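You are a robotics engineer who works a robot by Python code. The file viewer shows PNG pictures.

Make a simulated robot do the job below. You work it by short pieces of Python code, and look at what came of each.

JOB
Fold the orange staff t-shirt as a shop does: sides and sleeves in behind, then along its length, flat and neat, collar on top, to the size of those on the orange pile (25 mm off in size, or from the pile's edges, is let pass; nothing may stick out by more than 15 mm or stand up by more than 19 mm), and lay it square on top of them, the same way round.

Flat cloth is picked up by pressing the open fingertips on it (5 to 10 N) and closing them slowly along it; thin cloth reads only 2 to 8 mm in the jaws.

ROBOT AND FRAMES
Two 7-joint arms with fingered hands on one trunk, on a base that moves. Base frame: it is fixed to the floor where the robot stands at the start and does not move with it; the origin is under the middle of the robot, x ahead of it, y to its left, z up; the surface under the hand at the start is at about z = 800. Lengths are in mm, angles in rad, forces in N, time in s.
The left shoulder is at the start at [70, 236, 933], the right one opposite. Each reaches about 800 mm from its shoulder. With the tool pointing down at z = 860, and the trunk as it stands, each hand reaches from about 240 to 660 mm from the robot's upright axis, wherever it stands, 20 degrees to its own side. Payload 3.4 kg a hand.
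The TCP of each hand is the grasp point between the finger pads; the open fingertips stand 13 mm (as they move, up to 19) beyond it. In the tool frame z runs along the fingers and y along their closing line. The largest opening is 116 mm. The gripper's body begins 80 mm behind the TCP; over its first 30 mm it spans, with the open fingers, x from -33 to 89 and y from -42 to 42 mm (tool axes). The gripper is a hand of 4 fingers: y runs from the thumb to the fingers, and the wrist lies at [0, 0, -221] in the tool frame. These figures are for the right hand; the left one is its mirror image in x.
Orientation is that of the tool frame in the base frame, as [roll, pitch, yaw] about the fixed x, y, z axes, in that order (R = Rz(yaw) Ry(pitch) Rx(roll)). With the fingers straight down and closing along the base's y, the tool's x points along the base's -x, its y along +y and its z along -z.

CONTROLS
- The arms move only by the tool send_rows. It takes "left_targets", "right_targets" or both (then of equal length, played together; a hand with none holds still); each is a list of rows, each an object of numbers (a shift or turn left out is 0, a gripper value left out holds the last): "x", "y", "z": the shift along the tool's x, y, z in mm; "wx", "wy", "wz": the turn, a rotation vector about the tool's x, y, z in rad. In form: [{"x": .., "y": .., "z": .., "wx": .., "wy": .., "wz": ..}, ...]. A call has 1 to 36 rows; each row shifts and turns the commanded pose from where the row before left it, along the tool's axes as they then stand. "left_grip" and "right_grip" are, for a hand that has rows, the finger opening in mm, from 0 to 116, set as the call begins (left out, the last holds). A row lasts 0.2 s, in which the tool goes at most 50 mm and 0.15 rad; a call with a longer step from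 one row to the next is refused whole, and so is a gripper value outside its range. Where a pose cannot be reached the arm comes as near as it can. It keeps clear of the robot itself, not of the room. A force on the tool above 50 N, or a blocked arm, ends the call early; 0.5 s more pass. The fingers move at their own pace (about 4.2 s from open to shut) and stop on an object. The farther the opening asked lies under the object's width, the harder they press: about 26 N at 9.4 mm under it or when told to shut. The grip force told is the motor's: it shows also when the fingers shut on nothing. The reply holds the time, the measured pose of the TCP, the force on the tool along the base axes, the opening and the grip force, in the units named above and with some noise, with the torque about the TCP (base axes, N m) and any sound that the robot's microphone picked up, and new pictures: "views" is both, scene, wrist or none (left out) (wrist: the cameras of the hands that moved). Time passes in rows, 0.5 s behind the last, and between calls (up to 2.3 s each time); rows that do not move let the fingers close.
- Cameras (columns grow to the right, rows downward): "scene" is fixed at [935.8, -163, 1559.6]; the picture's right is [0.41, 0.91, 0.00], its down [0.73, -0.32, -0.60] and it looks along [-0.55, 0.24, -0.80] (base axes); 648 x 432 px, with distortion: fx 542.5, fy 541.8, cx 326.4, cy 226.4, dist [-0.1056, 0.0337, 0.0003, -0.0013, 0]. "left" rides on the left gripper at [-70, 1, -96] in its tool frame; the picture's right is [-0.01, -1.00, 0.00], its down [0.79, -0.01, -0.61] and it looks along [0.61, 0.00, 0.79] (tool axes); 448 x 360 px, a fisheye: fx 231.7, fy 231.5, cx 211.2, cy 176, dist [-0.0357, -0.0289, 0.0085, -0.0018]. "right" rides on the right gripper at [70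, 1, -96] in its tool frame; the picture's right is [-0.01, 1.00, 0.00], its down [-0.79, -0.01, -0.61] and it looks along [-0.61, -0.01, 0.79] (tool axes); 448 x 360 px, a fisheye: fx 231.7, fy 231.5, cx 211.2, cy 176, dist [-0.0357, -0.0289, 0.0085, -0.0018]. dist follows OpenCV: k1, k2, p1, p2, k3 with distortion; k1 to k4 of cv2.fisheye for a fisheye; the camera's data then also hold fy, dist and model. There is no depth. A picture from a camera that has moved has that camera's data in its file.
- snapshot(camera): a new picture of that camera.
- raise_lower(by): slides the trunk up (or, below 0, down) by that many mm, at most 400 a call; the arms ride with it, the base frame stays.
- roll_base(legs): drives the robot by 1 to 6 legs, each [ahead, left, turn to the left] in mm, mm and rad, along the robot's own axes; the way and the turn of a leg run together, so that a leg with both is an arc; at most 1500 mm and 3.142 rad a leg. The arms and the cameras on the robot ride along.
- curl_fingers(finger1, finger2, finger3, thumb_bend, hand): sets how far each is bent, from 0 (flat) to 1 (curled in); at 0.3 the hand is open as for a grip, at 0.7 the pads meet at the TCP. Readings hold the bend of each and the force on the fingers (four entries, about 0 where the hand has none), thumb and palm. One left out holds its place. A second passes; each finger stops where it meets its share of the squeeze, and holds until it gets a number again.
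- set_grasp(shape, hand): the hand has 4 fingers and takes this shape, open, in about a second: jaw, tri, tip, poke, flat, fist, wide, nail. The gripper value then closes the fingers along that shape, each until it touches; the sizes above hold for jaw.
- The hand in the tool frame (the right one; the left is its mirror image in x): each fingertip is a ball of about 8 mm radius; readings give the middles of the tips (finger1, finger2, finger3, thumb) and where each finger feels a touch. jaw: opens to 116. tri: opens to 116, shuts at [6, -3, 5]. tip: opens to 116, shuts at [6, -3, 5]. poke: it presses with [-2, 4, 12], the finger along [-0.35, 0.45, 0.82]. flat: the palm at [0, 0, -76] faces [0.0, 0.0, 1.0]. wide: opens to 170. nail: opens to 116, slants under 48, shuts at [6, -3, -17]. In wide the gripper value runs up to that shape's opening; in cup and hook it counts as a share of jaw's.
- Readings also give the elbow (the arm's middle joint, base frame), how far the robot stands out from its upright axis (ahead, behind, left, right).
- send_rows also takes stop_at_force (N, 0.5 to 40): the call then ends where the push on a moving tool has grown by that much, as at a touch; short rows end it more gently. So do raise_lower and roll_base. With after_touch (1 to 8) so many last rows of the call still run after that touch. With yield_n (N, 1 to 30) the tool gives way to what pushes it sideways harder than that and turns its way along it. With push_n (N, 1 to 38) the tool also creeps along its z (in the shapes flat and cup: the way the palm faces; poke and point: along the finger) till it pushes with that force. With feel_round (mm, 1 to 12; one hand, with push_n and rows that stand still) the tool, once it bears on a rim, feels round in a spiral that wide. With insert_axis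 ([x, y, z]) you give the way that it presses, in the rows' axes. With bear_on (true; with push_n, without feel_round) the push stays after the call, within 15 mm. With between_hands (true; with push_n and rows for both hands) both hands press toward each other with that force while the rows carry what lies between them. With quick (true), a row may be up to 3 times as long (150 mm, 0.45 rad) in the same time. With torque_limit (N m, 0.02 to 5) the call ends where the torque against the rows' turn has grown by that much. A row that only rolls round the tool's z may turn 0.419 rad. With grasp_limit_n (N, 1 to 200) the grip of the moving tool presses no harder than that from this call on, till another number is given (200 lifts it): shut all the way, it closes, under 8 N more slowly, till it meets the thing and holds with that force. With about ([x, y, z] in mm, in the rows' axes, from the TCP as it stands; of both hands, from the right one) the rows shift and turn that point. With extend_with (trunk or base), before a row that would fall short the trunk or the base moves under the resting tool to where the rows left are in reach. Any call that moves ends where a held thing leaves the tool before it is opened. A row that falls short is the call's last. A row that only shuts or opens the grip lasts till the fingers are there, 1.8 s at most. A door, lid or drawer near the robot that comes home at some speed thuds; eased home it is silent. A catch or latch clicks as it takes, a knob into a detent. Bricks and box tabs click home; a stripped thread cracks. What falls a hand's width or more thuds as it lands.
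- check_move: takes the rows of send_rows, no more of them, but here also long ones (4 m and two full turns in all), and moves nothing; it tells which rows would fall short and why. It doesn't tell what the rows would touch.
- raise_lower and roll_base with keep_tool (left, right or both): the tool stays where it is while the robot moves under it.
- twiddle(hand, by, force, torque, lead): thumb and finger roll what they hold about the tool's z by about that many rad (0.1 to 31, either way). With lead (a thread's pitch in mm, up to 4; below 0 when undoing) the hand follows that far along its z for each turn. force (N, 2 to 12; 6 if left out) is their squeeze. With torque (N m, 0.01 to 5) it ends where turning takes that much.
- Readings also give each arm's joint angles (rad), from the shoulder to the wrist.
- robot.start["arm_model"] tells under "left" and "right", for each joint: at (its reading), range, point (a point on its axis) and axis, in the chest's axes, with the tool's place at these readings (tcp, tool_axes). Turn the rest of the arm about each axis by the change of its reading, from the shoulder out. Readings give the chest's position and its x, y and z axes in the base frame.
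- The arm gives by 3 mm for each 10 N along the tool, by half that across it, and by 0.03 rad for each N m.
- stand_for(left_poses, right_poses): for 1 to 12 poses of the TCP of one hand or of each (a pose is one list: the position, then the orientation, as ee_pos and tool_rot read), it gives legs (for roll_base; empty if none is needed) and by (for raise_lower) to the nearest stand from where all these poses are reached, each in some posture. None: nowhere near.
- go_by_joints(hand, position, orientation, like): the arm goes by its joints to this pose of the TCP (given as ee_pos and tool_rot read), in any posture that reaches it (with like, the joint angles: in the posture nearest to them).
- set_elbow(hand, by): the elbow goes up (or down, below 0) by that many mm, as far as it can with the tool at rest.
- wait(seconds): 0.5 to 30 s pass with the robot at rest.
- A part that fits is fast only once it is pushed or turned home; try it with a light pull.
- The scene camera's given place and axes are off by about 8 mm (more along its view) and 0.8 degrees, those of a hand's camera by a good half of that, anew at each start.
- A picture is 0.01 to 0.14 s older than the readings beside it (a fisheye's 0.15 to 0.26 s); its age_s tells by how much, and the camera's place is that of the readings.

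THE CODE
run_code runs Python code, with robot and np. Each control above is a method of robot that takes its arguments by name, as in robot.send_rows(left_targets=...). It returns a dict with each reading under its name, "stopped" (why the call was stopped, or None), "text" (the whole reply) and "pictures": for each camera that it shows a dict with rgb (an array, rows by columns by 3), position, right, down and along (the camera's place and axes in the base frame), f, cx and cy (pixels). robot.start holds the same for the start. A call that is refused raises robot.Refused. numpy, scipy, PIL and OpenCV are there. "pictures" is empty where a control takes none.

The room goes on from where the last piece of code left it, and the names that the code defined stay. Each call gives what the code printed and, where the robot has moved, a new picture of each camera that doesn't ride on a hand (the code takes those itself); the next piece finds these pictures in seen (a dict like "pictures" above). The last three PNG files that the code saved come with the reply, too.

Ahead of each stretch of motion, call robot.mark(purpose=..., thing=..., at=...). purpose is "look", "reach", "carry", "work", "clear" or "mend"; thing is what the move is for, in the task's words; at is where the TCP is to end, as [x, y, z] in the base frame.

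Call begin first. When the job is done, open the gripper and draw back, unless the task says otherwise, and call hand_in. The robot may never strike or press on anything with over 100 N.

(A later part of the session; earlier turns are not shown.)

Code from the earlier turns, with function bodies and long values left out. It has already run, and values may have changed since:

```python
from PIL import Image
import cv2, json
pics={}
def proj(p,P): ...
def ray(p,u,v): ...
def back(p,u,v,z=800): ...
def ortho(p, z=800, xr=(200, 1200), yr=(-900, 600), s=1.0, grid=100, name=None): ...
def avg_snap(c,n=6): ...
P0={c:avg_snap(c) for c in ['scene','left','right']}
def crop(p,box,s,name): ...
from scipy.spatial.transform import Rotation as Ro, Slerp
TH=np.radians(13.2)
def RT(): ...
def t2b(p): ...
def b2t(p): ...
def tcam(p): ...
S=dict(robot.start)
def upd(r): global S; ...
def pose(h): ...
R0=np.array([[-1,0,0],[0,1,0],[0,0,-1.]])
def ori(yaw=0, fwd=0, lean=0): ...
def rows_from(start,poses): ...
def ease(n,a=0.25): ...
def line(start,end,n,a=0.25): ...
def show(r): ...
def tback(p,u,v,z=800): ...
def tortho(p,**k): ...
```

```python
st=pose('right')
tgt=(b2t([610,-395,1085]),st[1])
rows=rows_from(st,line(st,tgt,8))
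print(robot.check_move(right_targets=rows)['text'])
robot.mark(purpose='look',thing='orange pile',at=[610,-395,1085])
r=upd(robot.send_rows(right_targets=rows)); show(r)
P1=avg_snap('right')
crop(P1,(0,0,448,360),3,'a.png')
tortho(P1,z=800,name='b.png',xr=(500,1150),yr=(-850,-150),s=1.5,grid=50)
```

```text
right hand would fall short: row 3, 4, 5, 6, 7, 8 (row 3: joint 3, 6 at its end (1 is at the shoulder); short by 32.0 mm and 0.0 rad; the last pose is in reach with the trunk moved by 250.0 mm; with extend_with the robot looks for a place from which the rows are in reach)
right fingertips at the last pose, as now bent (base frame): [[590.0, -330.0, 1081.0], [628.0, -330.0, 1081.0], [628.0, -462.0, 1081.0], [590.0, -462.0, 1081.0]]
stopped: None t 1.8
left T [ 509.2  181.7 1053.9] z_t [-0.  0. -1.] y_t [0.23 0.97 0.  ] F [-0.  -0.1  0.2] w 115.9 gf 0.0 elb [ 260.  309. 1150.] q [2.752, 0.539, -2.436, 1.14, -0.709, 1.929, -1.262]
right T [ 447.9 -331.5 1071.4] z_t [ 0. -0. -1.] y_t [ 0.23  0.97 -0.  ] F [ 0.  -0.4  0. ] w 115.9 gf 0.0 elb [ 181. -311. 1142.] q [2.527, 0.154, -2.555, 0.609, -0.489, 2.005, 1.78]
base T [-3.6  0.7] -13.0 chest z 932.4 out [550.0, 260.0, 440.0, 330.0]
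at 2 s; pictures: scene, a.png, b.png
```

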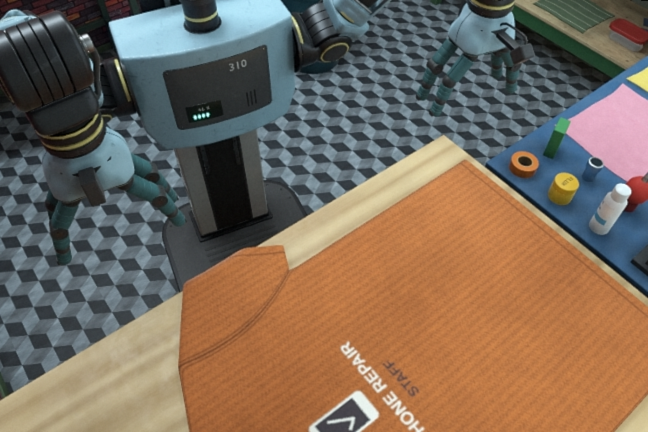

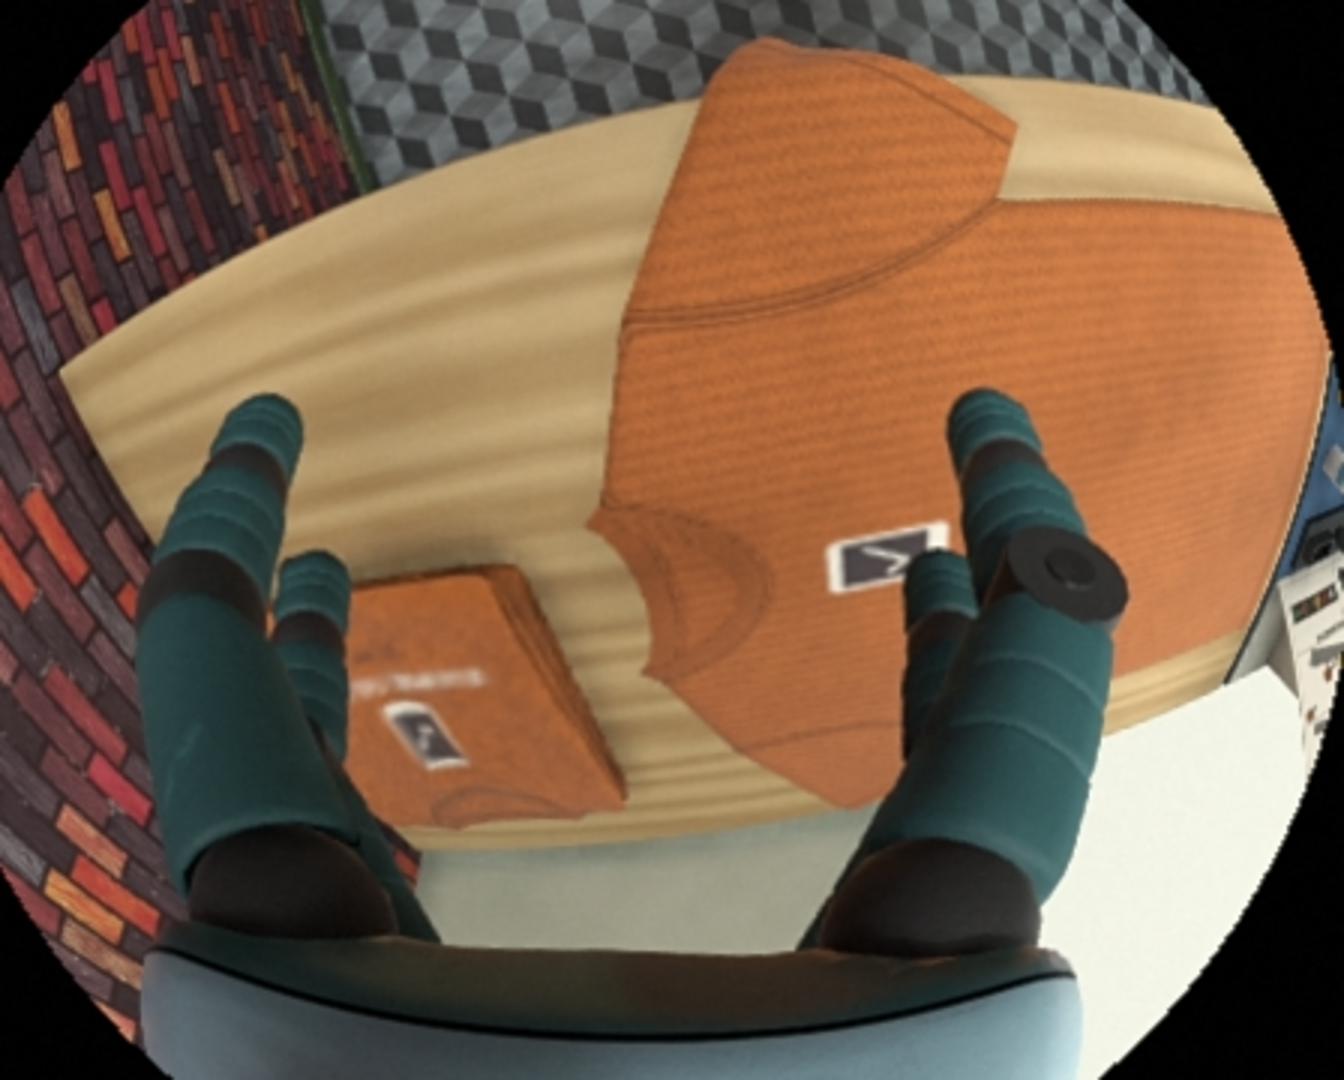

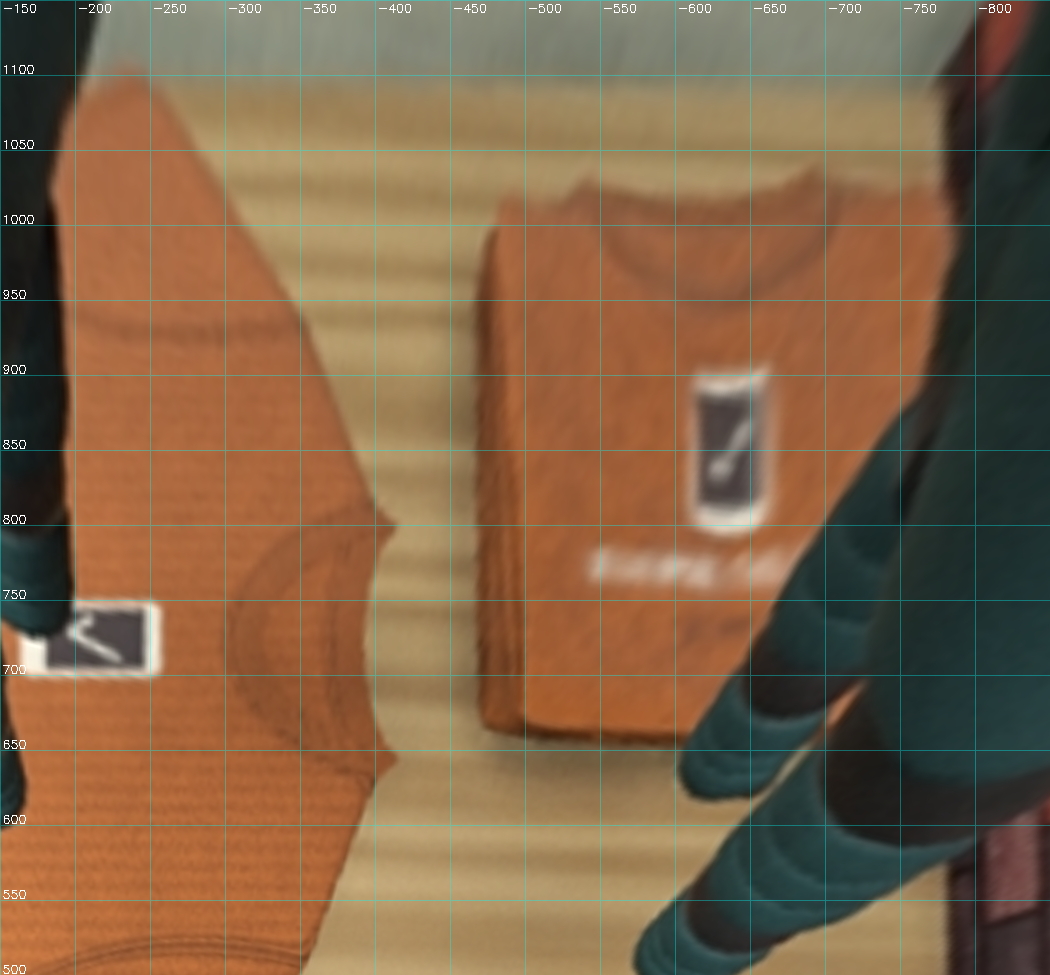

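```python
print(robot.check_move(right_targets=[dict(x=0)])['text'], S['right_ee_pos'])
from scipy.optimize import least_squares
AM=robot.start['arm_model']
def fk(h,q):
    m=AM[h]; R=np.eye(3); t=np.zeros(3); pts=[]
    for i in range(7):
        a=np.array(m['axis'][i]);a=a/np.linalg.norm(a);p=np.array(m['point'][i])
        pts.append(R@p+t)
        Ri=Ro.from_rotvec(a*(q[i]-m['at'][i])).as_matrix()
        t=t+R@(p-Ri@p); R=R@Ri
    return R@np.array(m['tcp'])+t, R@np.array(m['tool_axes']).T, np.array(pts)
def chest(st): # st=(X,Y,heading deg,chest z) in table frame
    Rz=Ro.from_euler('z',np.radians(st[2])).as_matrix()
    return np.array([st[0],st[1],st[3]])+Rz@np.array([6,0,0]),Rz
def ik(h,P,R,st,q0,marg=0.06,reg=2.0):
    c,Rz=chest(st); Pc=Rz.T@(np.asarray(P,float)-c); Rc=Rz.T@R
    rg=np.array(AM[h]['range']); lo=rg[:,0]+marg; hi=rg[:,1]-marg
    q0=np.clip(q0,lo+1e-3,hi-1e-3)
    def f(q):
        p,Q,_=fk(h,q); return np.r_[p-Pc,300*Ro.from_matrix(Q.T@Rc).as_rotvec(),reg*(q-q0)]
    s=least_squares(f,q0,bounds=(lo,hi),max_nfev=60)
    e=f(s.x); pts=fk(h,s.x)[2]@Rz.T+c
    return s.x,np.linalg.norm(e[:3]),np.linalg.norm(e[3:6])/300,pts
def track(h,poses,st,q0=None,verbose=True,every=1):
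    q=np.array(S[h+'_joint angles']) if q0 is None else np.array(q0); worst=0
    for i,(P,R) in enumerate(poses):
        q,ep,er,pts=ik(h,P,R,st,q); worst=max(worst,ep+300*er)
        if verbose and (i%every==0 or i==len(poses)-1): print(h,i,np.round(P),'err',round(ep,1),round(er,3),'q',q.round(2),'elb',pts[3].round(),'wr',pts[5].round())
    return q,worst
def stand():
    x,y,hd=S['robot x, y, heading']; p=b2t([x,y,0]); return (p[0],p[1],np.degrees(hd-TH),S['chest position'][2])
for h in ['left','right']:
    p,R,pts=fk(h,S[h+'_joint angles']); c,Rz=chest(stand()); print(Rz@p+c,pose(h)[0], np.linalg.norm(pts[3]-pts[1]),np.linalg.norm(pts[5]-pts[3]),np.linalg.norm(p-pts[5]))
```

```text
every row is in reach
right fingertips at the last pose, as now bent (base frame): [[492.0, -155.0, 1066.0], [530.0, -155.0, 1067.0], [530.0, -287.0, 1066.0], [492.0, -287.0, 1066.0]] [511.8, -220.5, 1071.4]
[ 505.50411236  183.21972442 1056.32711883] [ 509.24937069  181.71353403 1053.9       ] 275.005709016842 304.79666007201394 221.40469733055693
[ 445.4280426  -330.48782619 1073.9008929 ] [ 447.92631563 -331.54412341 1071.4       ] 274.9474924876919 304.8251294716475 221.40327537358786
at 2 s; pictures: scene
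```

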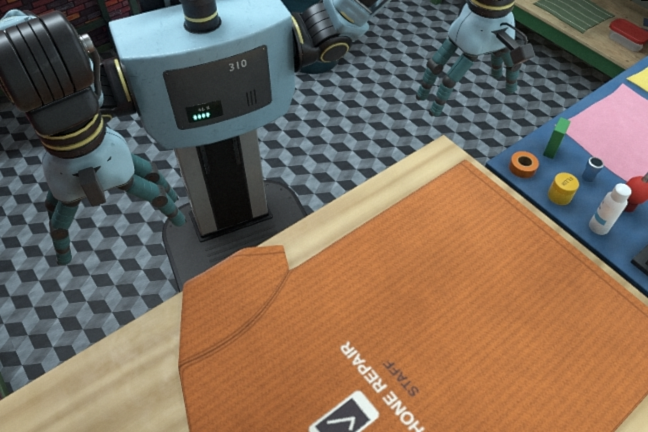

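```python
def seq(keys,n=4):
    out=[]
    for a,b in zip(keys[:-1],keys[1:]): out+=line((np.array(a[0],float),a[1]),(np.array(b[0],float),b[1]),n,a=0)
    return out
for st in [(120,-50,0,1080),(120,-50,0,1150),(130,-50,0,1220)]:
  print('STAND',st)
  for h,Y in [('left',258),('right',-360)]:
    y0=243 if h=='left' else -445
    keys=[([570 if h=='left' else 690,y0,1060],ori(0)),([590,Y,900],ori(90)),([590,Y,815],ori(90)),([700,Y,1080],ori(90,20)),([450,Y,820],ori(90,30)),([420,Y,900],ori(90,20)),([715,Y,900],ori(90)),([715,Y,815],ori(90)),([480,Y,1060],ori(90)),([710,Y,820],ori(90))]
    q,w=track(h,seq(keys),st,verbose=False); 
    ps=seq(keys); q=np.array(S[h+'_joint angles'])
    for i,(P,R) in enumerate(ps):
        q,ep,er,pts=ik(h,P,R,st,q)
        if i%4==3: print(h,P.round(),round(ep,1),round(er,3),q.round(2),pts[3].round())
```

```text
STAND (120, -50, 0, 1080)
left [590. 258. 900.] 0.0 0.0 [ 2.4   0.94 -2.51  1.8  -1.16  1.29  0.57] [ 329.  396. 1195.]
left [590. 258. 815.] 0.0 0.0 [ 2.19  0.94 -2.51  1.79 -1.29  1.11  0.62] [ 350.  396. 1164.]
left [ 700.  258. 1080.] 0.0 0.0 [ 2.46  0.76 -2.26  1.37 -1.13  1.38  0.43] [ 342.  359. 1234.]
left [450. 258. 820.] 55.8 0.109 [ 2.28  2.   -2.51  2.45 -2.14  1.22  0.59] [134. 442. 999.]
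left [420. 258. 900.] 52.3 0.129 [ 2.81  1.95 -2.51  2.45 -1.7   1.81  0.65] [188. 446. 992.]
left [715. 258. 900.] 0.0 0.0 [ 1.96  0.61 -2.19  1.05 -1.1   1.41  0.3 ] [ 419.  323. 1156.]
left [715. 258. 815.] 0.0 0.0 [ 1.81  0.6  -2.22  1.05 -1.12  1.25  0.31] [ 429.  322. 1121.]
left [ 480.  258. 1060.] 0.0 0.0 [ 2.65  1.24 -2.1   2.02 -1.06  1.89  0.77] [ 259.  437. 1172.]
left [710. 258. 820.] 0.0 0.0 [ 1.81  0.64 -2.17  1.09 -1.17  1.27  0.34] [ 425.  330. 1121.]
right [ 590. -360.  900.] 0.0 0.0 [ 2.39  0.95 -2.49  1.8  -1.17  1.3   0.58] [ 328. -499. 1191.]
right [ 590. -360.  815.] 0.0 0.0 [ 2.19  0.94 -2.51  1.79 -1.29  1.11  0.62] [ 349. -498. 1163.]
right [ 700. -360. 1080.] 0.0 0.0 [ 2.46  0.77 -2.26  1.37 -1.13  1.38  0.43] [ 342. -460. 1234.]
right [ 450. -360.  820.] 55.5 0.109 [ 2.21  1.97 -2.45  2.45 -2.12  1.19  0.6 ] [ 134. -545. 1008.]
right [ 420. -360.  900.] 52.1 0.128 [ 2.53  1.86 -2.27  2.45 -1.64  1.69  0.66] [ 176. -555. 1022.]
right [ 715. -360.  900.] 0.0 0.0 [ 1.93  0.63 -2.12  1.05 -1.16  1.44  0.31] [ 419. -428. 1149.]
right [ 715. -360.  815.] 0.0 0.0 [ 1.78  0.62 -2.15  1.05 -1.18  1.28  0.32] [ 428. -427. 1114.]
right [ 480. -360. 1060.] 0.0 0.0 [ 2.55  1.26 -1.98  2.01 -1.08  1.92  0.78] [ 263. -539. 1164.]
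right [ 710. -360.  820.] 0.0 0.0 [ 1.78  0.66 -2.1   1.09 -1.23  1.3   0.34] [ 423. -434. 1113.]
STAND (120, -50, 0, 1150)
left [590. 258. 900.] 0.0 0.0 [ 2.23  0.94 -2.51  1.8  -1.27  1.14  0.61] [ 346.  397. 1239.]
left [590. 258. 815.] 0.0 0.0 [ 1.99  0.89 -2.51  1.73 -1.36  0.96  0.65] [ 372.  387. 1206.]
left [ 700.  258. 1080.] 0.0 0.0 [ 2.38  0.84 -2.29  1.52 -1.23  1.24  0.51] [ 343.  376. 1281.]
left [450. 258. 820.] 32.3 0.04 [ 1.83  1.82 -2.51  2.45 -2.59  0.87  0.99] [ 151.  455. 1115.]
left [420. 258. 900.] 53.4 0.123 [ 2.42  1.97 -2.51  2.45 -1.94  1.49  0.6 ] [ 151.  444. 1067.]
left [715. 258. 900.] 0.0 0.0 [ 1.81  0.63 -2.14  1.06 -1.18  1.3   0.32] [ 426.  327. 1191.]
left [715. 258. 815.] 0.0 0.0 [ 1.63  0.57 -2.15  0.96 -1.19  1.16  0.29] [ 437.  314. 1148.]
left [ 480.  258. 1060.] 0.0 0.0 [ 2.43  1.37 -2.03  2.16 -1.22  1.8   0.79] [ 255.  448. 1203.]
left [710. 258. 820.] 0.0 0.0 [ 1.62  0.61 -2.09  1.01 -1.26  1.18  0.33] [ 432.  323. 1148.]
right [ 590. -360.  900.] 0.0 0.0 [ 2.23  0.95 -2.51  1.8  -1.27  1.15  0.61] [ 345. -498. 1239.]
right [ 590. -360.  815.] 0.0 0.0 [ 2.    0.89 -2.51  1.73 -1.36  0.96  0.64] [ 372. -489. 1206.]
right [ 700. -360. 1080.] 0.0 0.0 [ 2.38  0.85 -2.29  1.52 -1.24  1.24  0.51] [ 343. -477. 1280.]
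right [ 450. -360.  820.] 32.1 0.039 [ 1.83  1.83 -2.51  2.45 -2.58  0.87  0.97] [ 148. -555. 1114.]
right [ 420. -360.  900.] 53.2 0.122 [ 1.96  1.84 -2.11  2.45 -1.86  1.32  0.65] [ 154. -557. 1118.]
right [ 715. -360.  900.] 0.0 0.0 [ 1.7   0.67 -1.93  1.06 -1.34  1.39  0.35] [ 424. -436. 1171.]
right [ 715. -360.  815.] 0.0 0.0 [ 1.53  0.61 -1.95  0.96 -1.36  1.23  0.31] [ 432. -422. 1132.]
right [ 480. -360. 1060.] 0.0 0.0 [ 2.16  1.39 -1.74  2.16 -1.25  1.85  0.81] [ 260. -550. 1189.]
right [ 710. -360.  820.] 0.0 0.0 [ 1.52  0.65 -1.89  1.01 -1.41  1.26  0.34] [ 427. -430. 1131.]
STAND (130, -50, 0, 1220)
left [590. 258. 900.] 0.0 0.0 [ 2.05  0.94 -2.51  1.79 -1.38  1.    0.67] [ 370.  396. 1281.]
left [590. 258. 815.] 0.0 0.0 [ 1.8   0.83 -2.5   1.65 -1.43  0.81  0.69] [ 400.  377. 1243.]
left [ 700.  258. 1080.] 0.0 0.0 [ 2.3   0.92 -2.33  1.66 -1.36  1.11  0.6 ] [ 353.  390. 1328.]
left [450. 258. 820.] 13.8 0.061 [ 1.63  1.71 -2.51  2.41 -2.8   0.79  1.22] [ 184.  459. 1196.]
left [420. 258. 900.] 44.5 0.079 [ 1.98  1.9  -2.51  2.45 -2.24  1.09  0.72] [ 147.  450. 1171.]
left [715. 258. 900.] 0.0 0.0 [ 1.64  0.65 -2.08  1.07 -1.28  1.2   0.35] [ 437.  331. 1224.]
left [715. 258. 815.] 0.0 0.0 [ 1.44  0.54 -2.07  0.86 -1.27  1.07  0.27] [ 447.  305. 1174.]
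left [ 480.  258. 1060.] 0.0 0.0 [ 2.16  1.48 -1.96  2.29 -1.4   1.69  0.81] [ 252.  456. 1240.]
left [710. 258. 820.] 0.0 0.0 [ 1.42  0.59 -1.98  0.93 -1.36  1.1   0.31] [ 441.  316. 1173.]
right [ 590. -360.  900.] 0.0 0.0 [ 2.05  0.94 -2.51  1.79 -1.38  1.    0.67] [ 369. -498. 1280.]
right [ 590. -360.  815.] 0.0 0.0 [ 1.8   0.84 -2.5   1.65 -1.43  0.81  0.68] [ 399. -478. 1243.]
right [ 700. -360. 1080.] 0.0 0.0 [ 2.3   0.92 -2.33  1.66 -1.36  1.11  0.6 ] [ 352. -492. 1327.]
right [ 450. -360.  820.] 13.5 0.059 [ 1.63  1.72 -2.51  2.41 -2.8   0.79  1.21] [ 182. -559. 1195.]
right [ 420. -360.  900.] 44.3 0.078 [ 1.56  1.8  -2.14  2.45 -2.22  0.98  0.81] [ 165. -558. 1205.]
right [ 715. -360.  900.] 0.0 0.0 [ 1.52  0.69 -1.84  1.07 -1.46  1.29  0.37] [ 432. -439. 1202.]
right [ 715. -360.  815.] 0.0 0.0 [ 1.34  0.57 -1.85  0.86 -1.45  1.15  0.29] [ 440. -412. 1158.]
right [ 480. -360. 1060.] 0.0 0.0 [ 1.87  1.49 -1.66  2.29 -1.41  1.72  0.81] [ 252. -557. 1233.]
right [ 710. -360.  820.] 0.0 0.0 [ 1.33  0.62 -1.79  0.93 -1.52  1.17  0.32] [ 435. -421. 1158.]
at 2 s; pictures: none, as the robot has not moved
```

```python
robot.mark(purpose='look',thing='orange pile',at=[580,-385,1050])
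r=upd(robot.raise_lower(by=180,keep_tool='both')); show(r)
st=pose('right')
tgt=(b2t([580,-385,1050]),st[1])
rows=rows_from(st,line(st,tgt,7))
c=robot.check_move(right_targets=rows)['text']; print(c)
if 'every row is in reach' in c:
    r=upd(robot.send_rows(right_targets=rows)); show(r)
    P2=avg_snap('right')
    crop(P2,(0,0,448,360),3,'a.png')
    tortho(P2,z=838,name='b.png',xr=(500,1150),yr=(-850,-150),s=1.5,grid=50)
```

```text
stopped: None t 5.0
left T [ 509.6  181.7 1053.5] z_t [-0.  0. -1.] y_t [0.23 0.97 0.  ] F [-0.1 -0.1  0.1] w 115.9 gf 0.1 elb [ 268.  371. 1286.] q [2.71, 0.803, -2.56, 1.726, -0.895, 1.484, -1.065]
right T [ 447.  -331.4 1069.9] z_t [ 0. -0. -1.] y_t [ 0.23  0.97 -0.  ] F [-0.2 -0.4 -0.5] w 115.9 gf 0.1 elb [ 143. -382. 1314.] q [2.576, 0.443, -2.56, 1.438, -0.651, 1.417, 2.028]
base T [-3.6  0.7] -13.0 chest z 1112.5 out [560.0, 260.0, 500.0, 410.0]
every row is in reach
right fingertips at the last pose, as now bent (base frame): [[561.0, -319.0, 1046.0], [599.0, -319.0, 1046.0], [599.0, -451.0, 1046.0], [561.0, -451.0, 1045.0]]
stopped: None t 7.5
left T [ 509.5  181.4 1054.1] z_t [-0.  0. -1.] y_t [0.23 0.97 0.  ] F [ 0.2 -0.  -0.2] w 115.9 gf 0.1 elb [ 268.  371. 1286.] q [2.712, 0.803, -2.56, 1.728, -0.895, 1.484, -1.065]
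right T [ 477.6 -507.3 1050.5] z_t [ 0.  0. -1.] y_t [0.23 0.97 0.  ] F [-0.5 -0.6 -0.3] w 115.9 gf 0.0 elb [ 181. -435. 1222.] q [2.128, 0.646, -2.171, 0.822, -1.091, 1.693, 1.646]
base T [-3.6  0.7] -13.0 chest z 1112.5 out [620.0, 260.0, 500.0, 460.0]
at 8 s; pictures: scene, a.png, b.png
```

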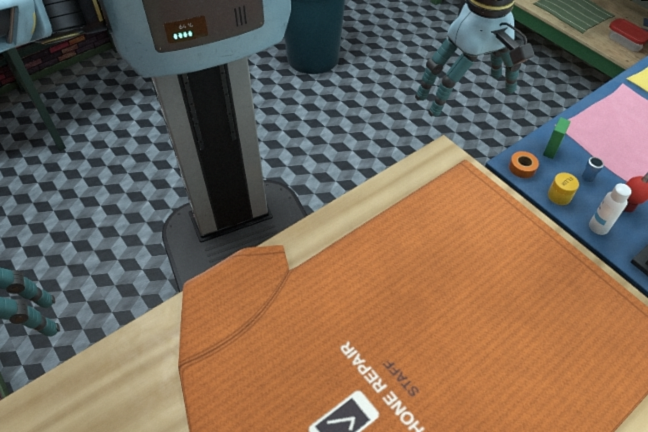

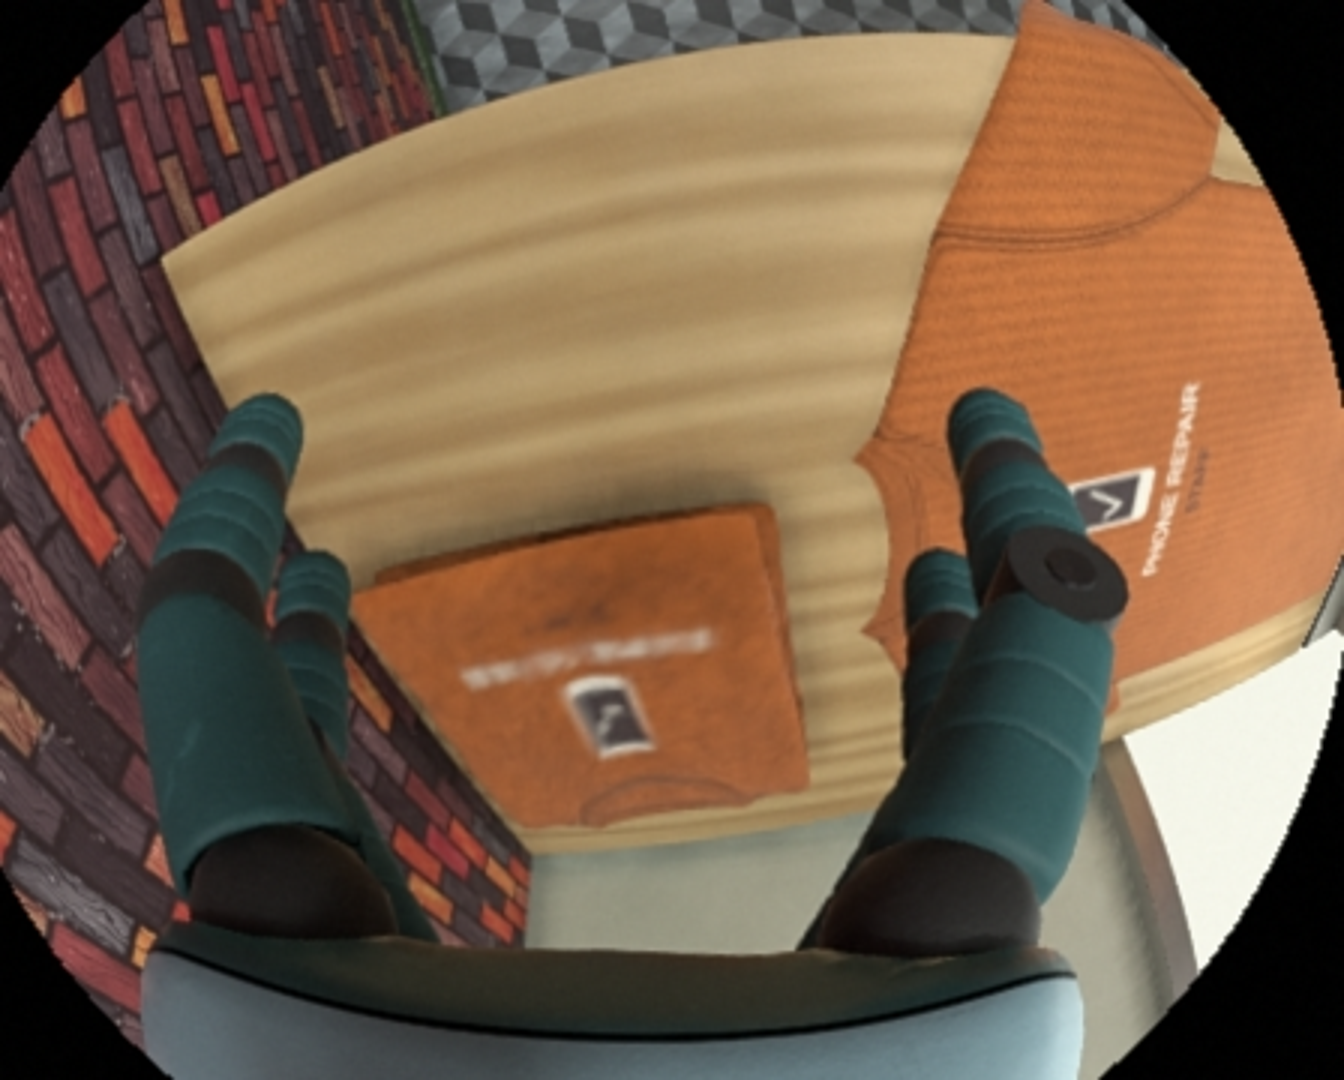

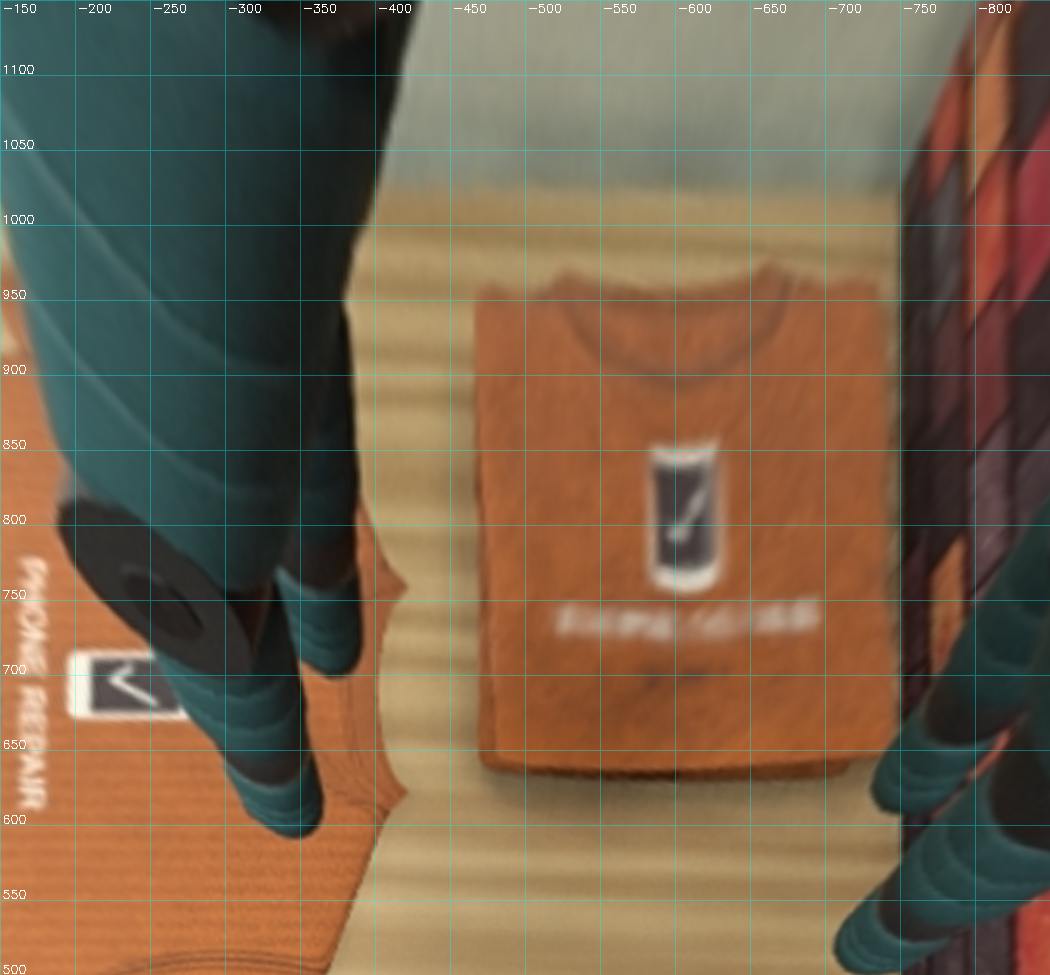

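```python
def match_z(pa,pb,xr,yr,zs,mask=None):
    res=[]
    for z in zs:
        A=tortho(pa,z=z,xr=xr,yr=yr,s=1,grid=0).astype(np.float32); B=tortho(pb,z=z,xr=xr,yr=yr,s=1,grid=0).astype(np.float32)
        a=cv2.GaussianBlur(A[...,2],(0,0),2); b=cv2.GaussianBlur(B[...,2],(0,0),2)
        m=20; t=a[m:-m,m:-m]; cc=cv2.matchTemplate(b,t,cv2.TM_CCOEFF_NORMED); _,mx,_,loc=cv2.minMaxLoc(cc)
        res.append((z,round(mx,3),loc[0]-m,loc[1]-m))
    return res
print('pile logo 1-2',match_z(P2,P1,(735,900),(-665,-545),range(815,860,5)))
print('pile logo 0-2',match_z(P2,P0['right'],(735,900),(-655,-545),range(815,860,5)))
print('collar 0-2',match_z(P0['right'],P1,(600,850),(-450,-280),range(790,815,4)))
A=tortho(P0['right'],z=835,xr=(580,1050),yr=(-800,-420),s=1.3,grid=50);B=tortho(P1,z=835,xr=(580,1050),yr=(-800,-420),s=1.3,grid=50);C=tortho(P2,z=835,xr=(580,1050),yr=(-800,-420),s=1.3,grid=50)
Image.fromarray(np.hstack([A,B,C])).save('a.png')
tortho(P2,z=802,name='b.png',xr=(350,1150),yr=(-850,350),s=1.1,grid=50);
```

```text
pile logo 1-2 [(815, 0.99, 8, 4), (820, 0.986, 6, 4), (825, 0.986, 3, 4), (830, 0.988, 1, 5), (835, 0.99, -2, 5), (840, 0.99, -4, 4), (845, 0.99, -7, 5), (850, 0.988, -9, 4), (855, 0.986, -12, 5)]
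pile logo 0-2 [(815, 0.935, 8, 4), (820, 0.943, 5, 4), (825, 0.95, 1, 4), (830, 0.953, -2, 5), (835, 0.952, -5, 5), (840, 0.951, -8, 5), (845, 0.954, -11, 5), (850, 0.959, -14, 6), (855, 0.973, -17, 6)]
collar 0-2 [(790, 0.992, -1, 0), (794, 0.992, 0, 0), (798, 0.993, 0, -1), (802, 0.993, 1, -1), (806, 0.993, 1, -1), (810, 0.994, 2, -1), (814, 0.994, 3, -1)]
at 8 s; pictures: a.png, b.png
```

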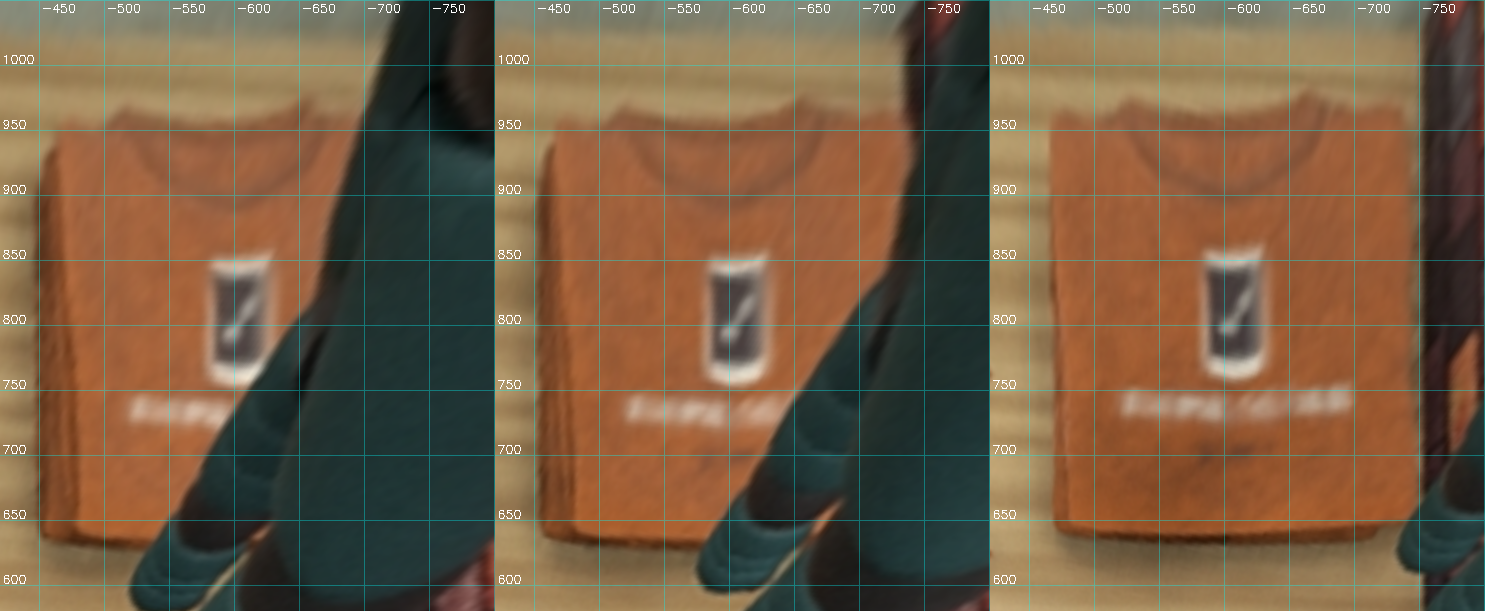

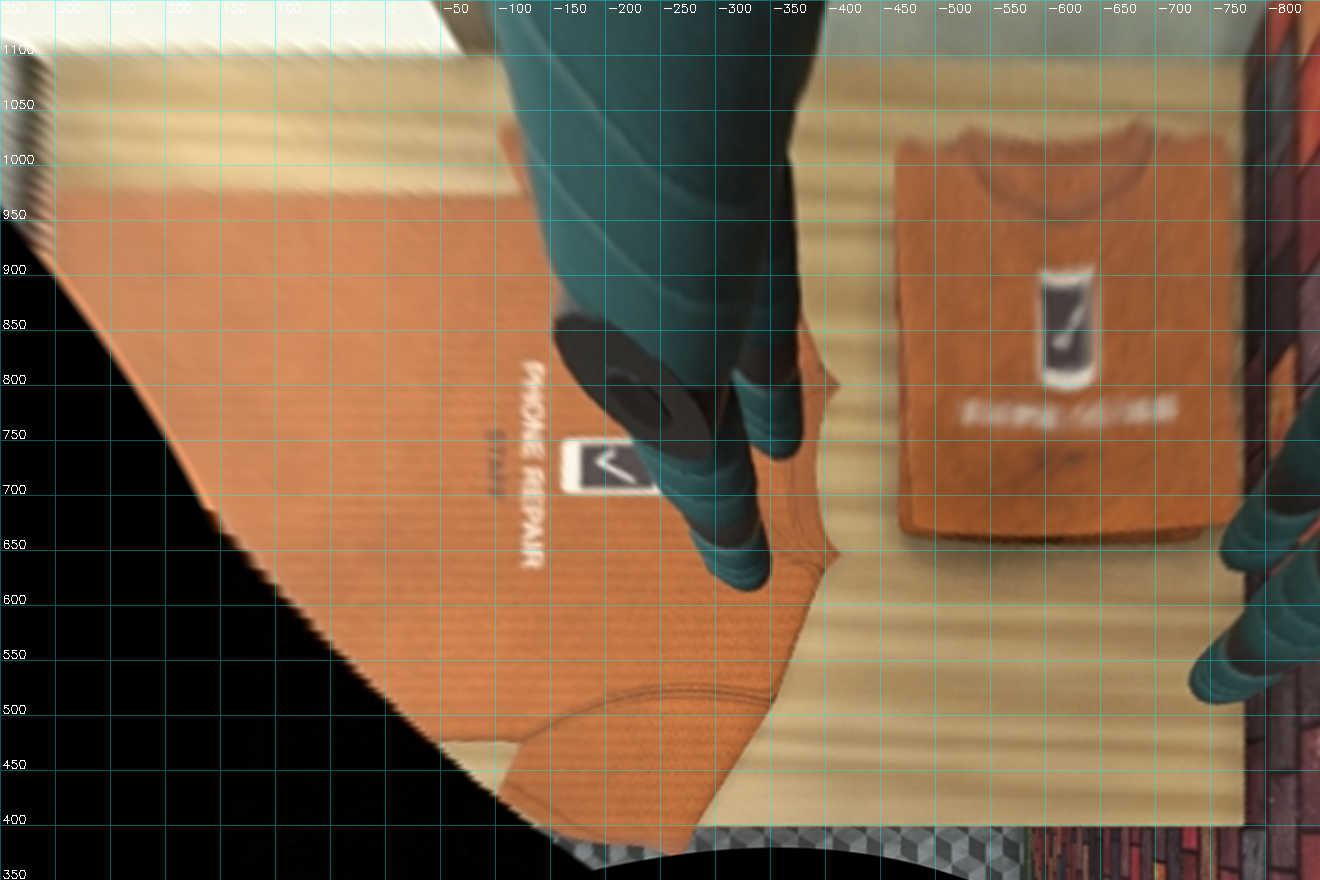

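```python
def leg_to(X,Y,hd):
    s=stand(); h0=np.radians(s[2]); phi=np.radians(hd)-h0
    D=np.array([[np.cos(h0),np.sin(h0)],[-np.sin(h0),np.cos(h0)]])@np.array([X-s[0],Y-s[1]])
    V=np.eye(2) if abs(phi)<1e-4 else np.array([[np.sin(phi),-(1-np.cos(phi))],[1-np.cos(phi),np.sin(phi)]])/phi
    a=np.linalg.solve(V,D); return [float(a[0]),float(a[1]),float(phi)]
lg=leg_to(108,-52,0); print(lg)
robot.mark(purpose='reach',thing='orange staff t-shirt',at=t2b([590,250,815]).round().tolist())
r=upd(robot.roll_base(legs=[lg])); show(r)
P3={c:avg_snap(c) for c in ['scene','left','right']}
crop(P3['right'],(0,0,448,360),2,'a.png')
tortho(P3['right'],z=830,name='b.png',xr=(500,1150),yr=(-850,-150),s=1.5,grid=50)
tortho(P3['left'],z=802,name='c.png',xr=(300,800),yr=(-400,550),s=1.3,grid=50);
```

```text
[117.14067305580566, -39.82922783554411, 0.2273834612632515]
stopped: None t 9.6
left T [ 564.2  238.7 1054.6] z_t [-0.  0. -1.] y_t [0.01 1.   0.  ] F [-0.4 -0.7  0.7] w 115.9 gf 0.0 elb [ 286.  368. 1286.] q [2.712, 0.803, -2.56, 1.728, -0.897, 1.485, -1.063]
right T [ 688.8 -439.2 1051.7] z_t [ 0.  0. -1.] y_t [0. 1. 0.] F [-0.4 -0.9  0.1] w 115.9 gf 0.1 elb [ 385. -435. 1222.] q [2.129, 0.648, -2.169, 0.824, -1.091, 1.695, 1.648]
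base T [109.9 -52.5] -0.3 chest z 1112.5 out [620.0, 260.0, 500.0, 460.0]
at 10 s; pictures: scene, a.png, b.png, c.png
```

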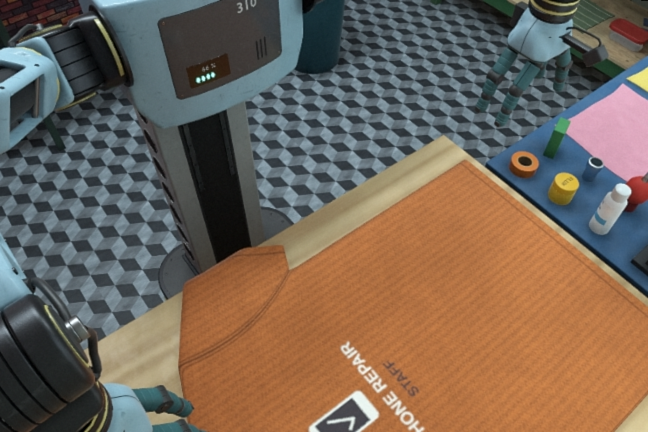

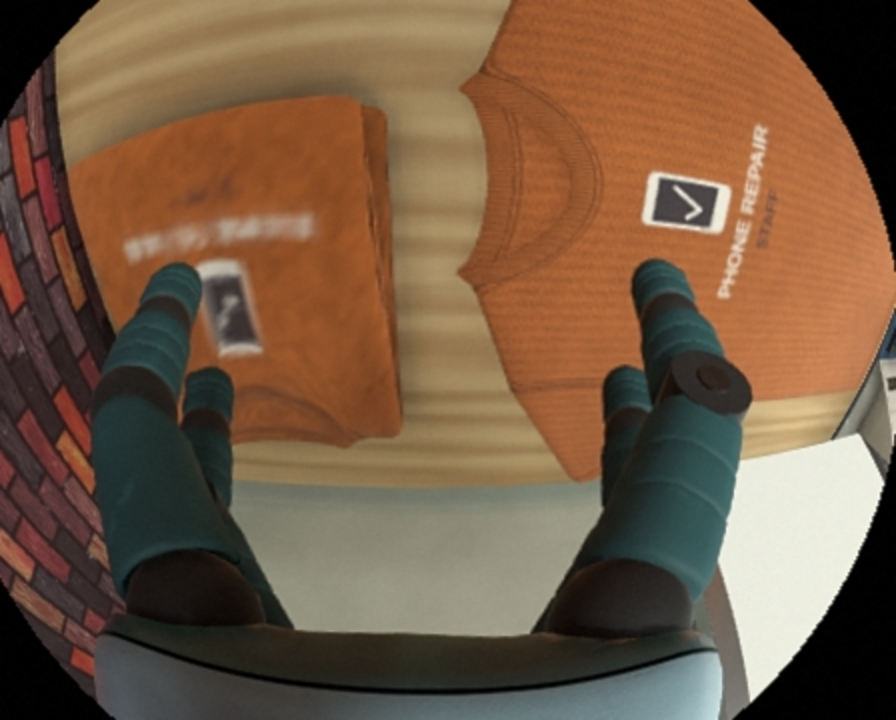

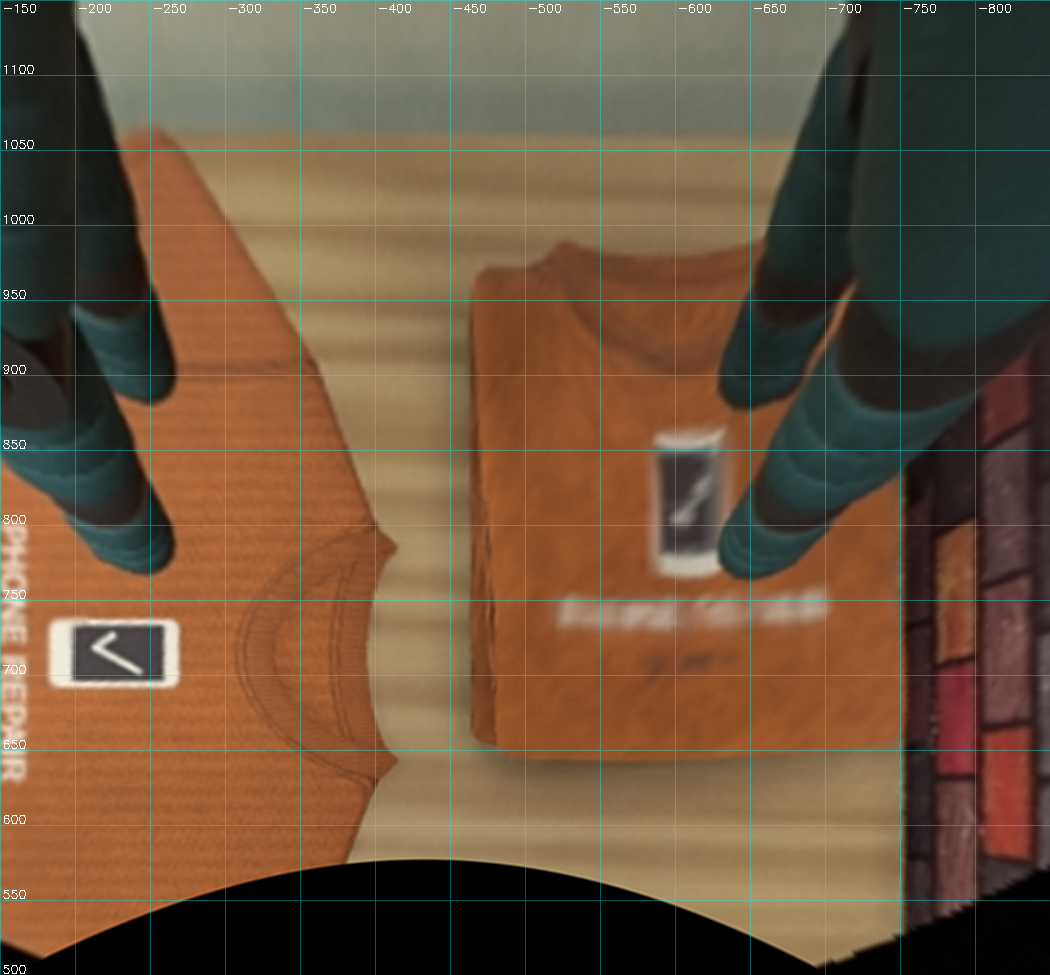

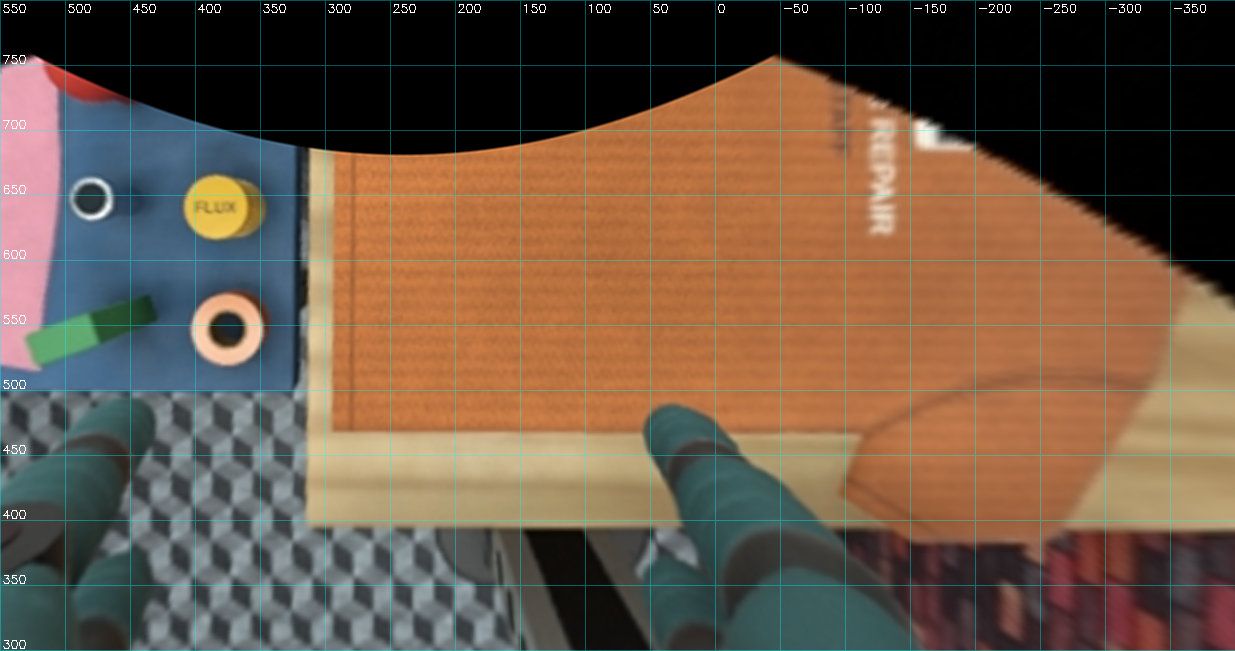

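```python
def go(L=None,Rr=None,check=True,starts=None,**kw):
    a={}
    starts=starts or {}
    if L is not None: a['left_targets']=rows_from(starts.get('left',pose('left')),L)
    if Rr is not None: a['right_targets']=rows_from(starts.get('right',pose('right')),Rr)
    if check:
        c=robot.check_move(**a)['text']
        if 'every row is in reach' not in c or 'fall short' in c:
            print('NOT SENT:',c); return None
    r=upd(robot.send_rows(**a,**kw)); show(r); return r
def V(*a): return np.array(a,float)
L=line(pose('left'),(V(584,255,832),ori(90)),15)
Rr=line(pose('right'),(V(584,-338,832),ori(90)),15)
robot.mark(purpose='reach',thing='orange staff t-shirt',at=t2b([584,255,818]).round().tolist())
r=go(L,Rr,left_grip=46,right_grip=46)
P4={c:avg_snap(c,3) for c in ['scene','left','right']}
def wr(P,name='w.png',s=2):
    im=np.hstack([P['left']['rgb'],P['right']['rgb']]); Image.fromarray(im).resize((int(im.shape[1]*s),int(im.shape[0]*s)),Image.BICUBIC).save(name)
wr(P4,s=1.7)
print(S['left_fingertips'],S['right_fingertips'])
```

```text
stopped: None t 13.1
left T [585.1 255.  831. ] z_t [-0.    0.01 -1.  ] y_t [-1.  0.  0.] F [-0.6 -0.9 -0.4] w 46.2 gf 0.1 elb [ 336.  407. 1145.] q [1.859, 1.052, -2.117, 1.758, -1.485, 1.258, 0.653]
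right T [ 584.6 -337.6  831.7] z_t [ 0.  0. -1.] y_t [-1. -0. -0.] F [ 0.3 -0.7  0.4] w 46.8 gf 0.0 elb [ 346. -504. 1153.] q [1.888, 0.984, -2.155, 1.775, -1.461, 1.227, 0.716]
base T [110.  -52.5] -0.3 chest z 1114.8 out [540.0, 260.0, 540.0, 520.0]
[[-19.3, 31.1, 4.9], [19.1, 30.9, 4.9], [19.5, -31.2, 5.7], [-18.4, -31.0, 3.6]] [[18.5, 31.0, 3.7], [-18.6, 31.9, 4.9], [-18.8, -31.4, 4.2], [18.5, -30.6, 3.9]]
at 13 s; pictures: scene, w.png
```

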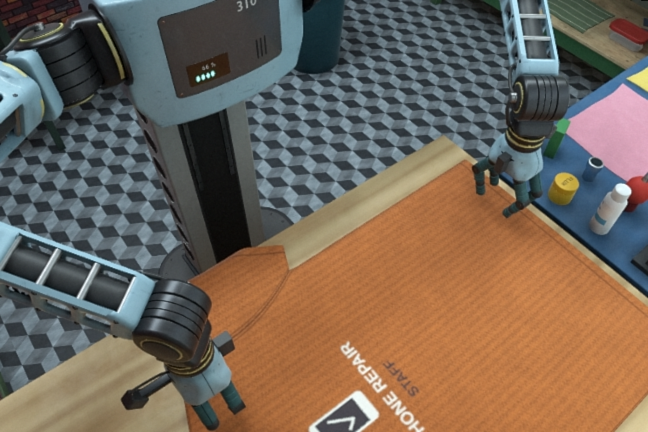

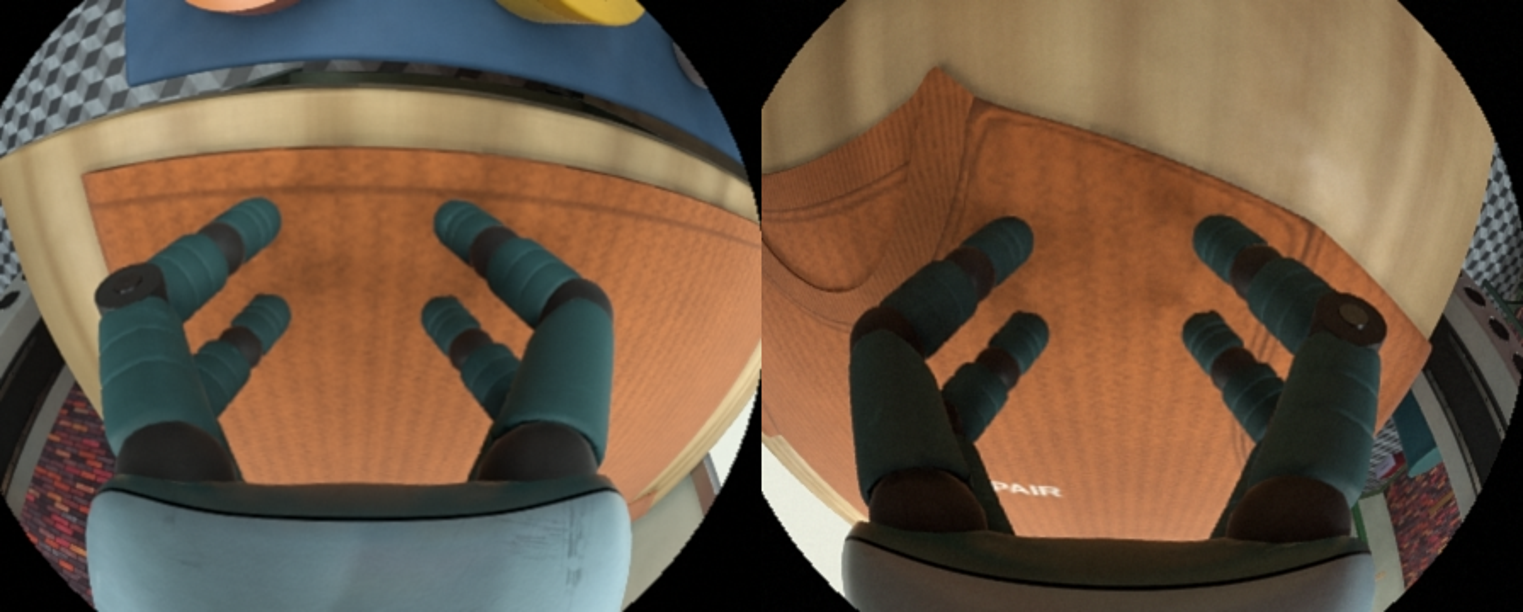

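```python
A=tortho(P4['left'],z=801,xr=(430,760),yr=(120,400),s=2,grid=50);B=tortho(P4['right'],z=801,xr=(430,760),yr=(-470,-190),s=2,grid=50)
Image.fromarray(np.hstack([A,B])).save('a.png')
def toolpt(h,p,u,v,xt):
    P,R=pose(h); q=tcam(p); w=R.T@ray(q,u,v); o=R.T@(q['position']-P); return o+w*(xt-o[0])/w[0]
for n,(u,v) in dict(tip=(258,217),dip=(222,243),knuckle=(130,287),knuckle_out=(97,295),base=(160,455),tipF=(456,220),knF=(585,297)).items():
    print(n,toolpt('left',P4['left'],u/1.7,v/1.7,-19).round(1))
```

```text
tip [-19.   30.6  11.3]
dip [-19.   37.5  -4.7]
knuckle [-19.   57.7 -25.5]
knuckle_out [-19.   67.4 -28.9]
base [-19.   30.6 -70.2]
tipF [-19.  -30.   10.1]
knF [-19.  -56.4 -28.4]
at 13 s; pictures: a.png
```

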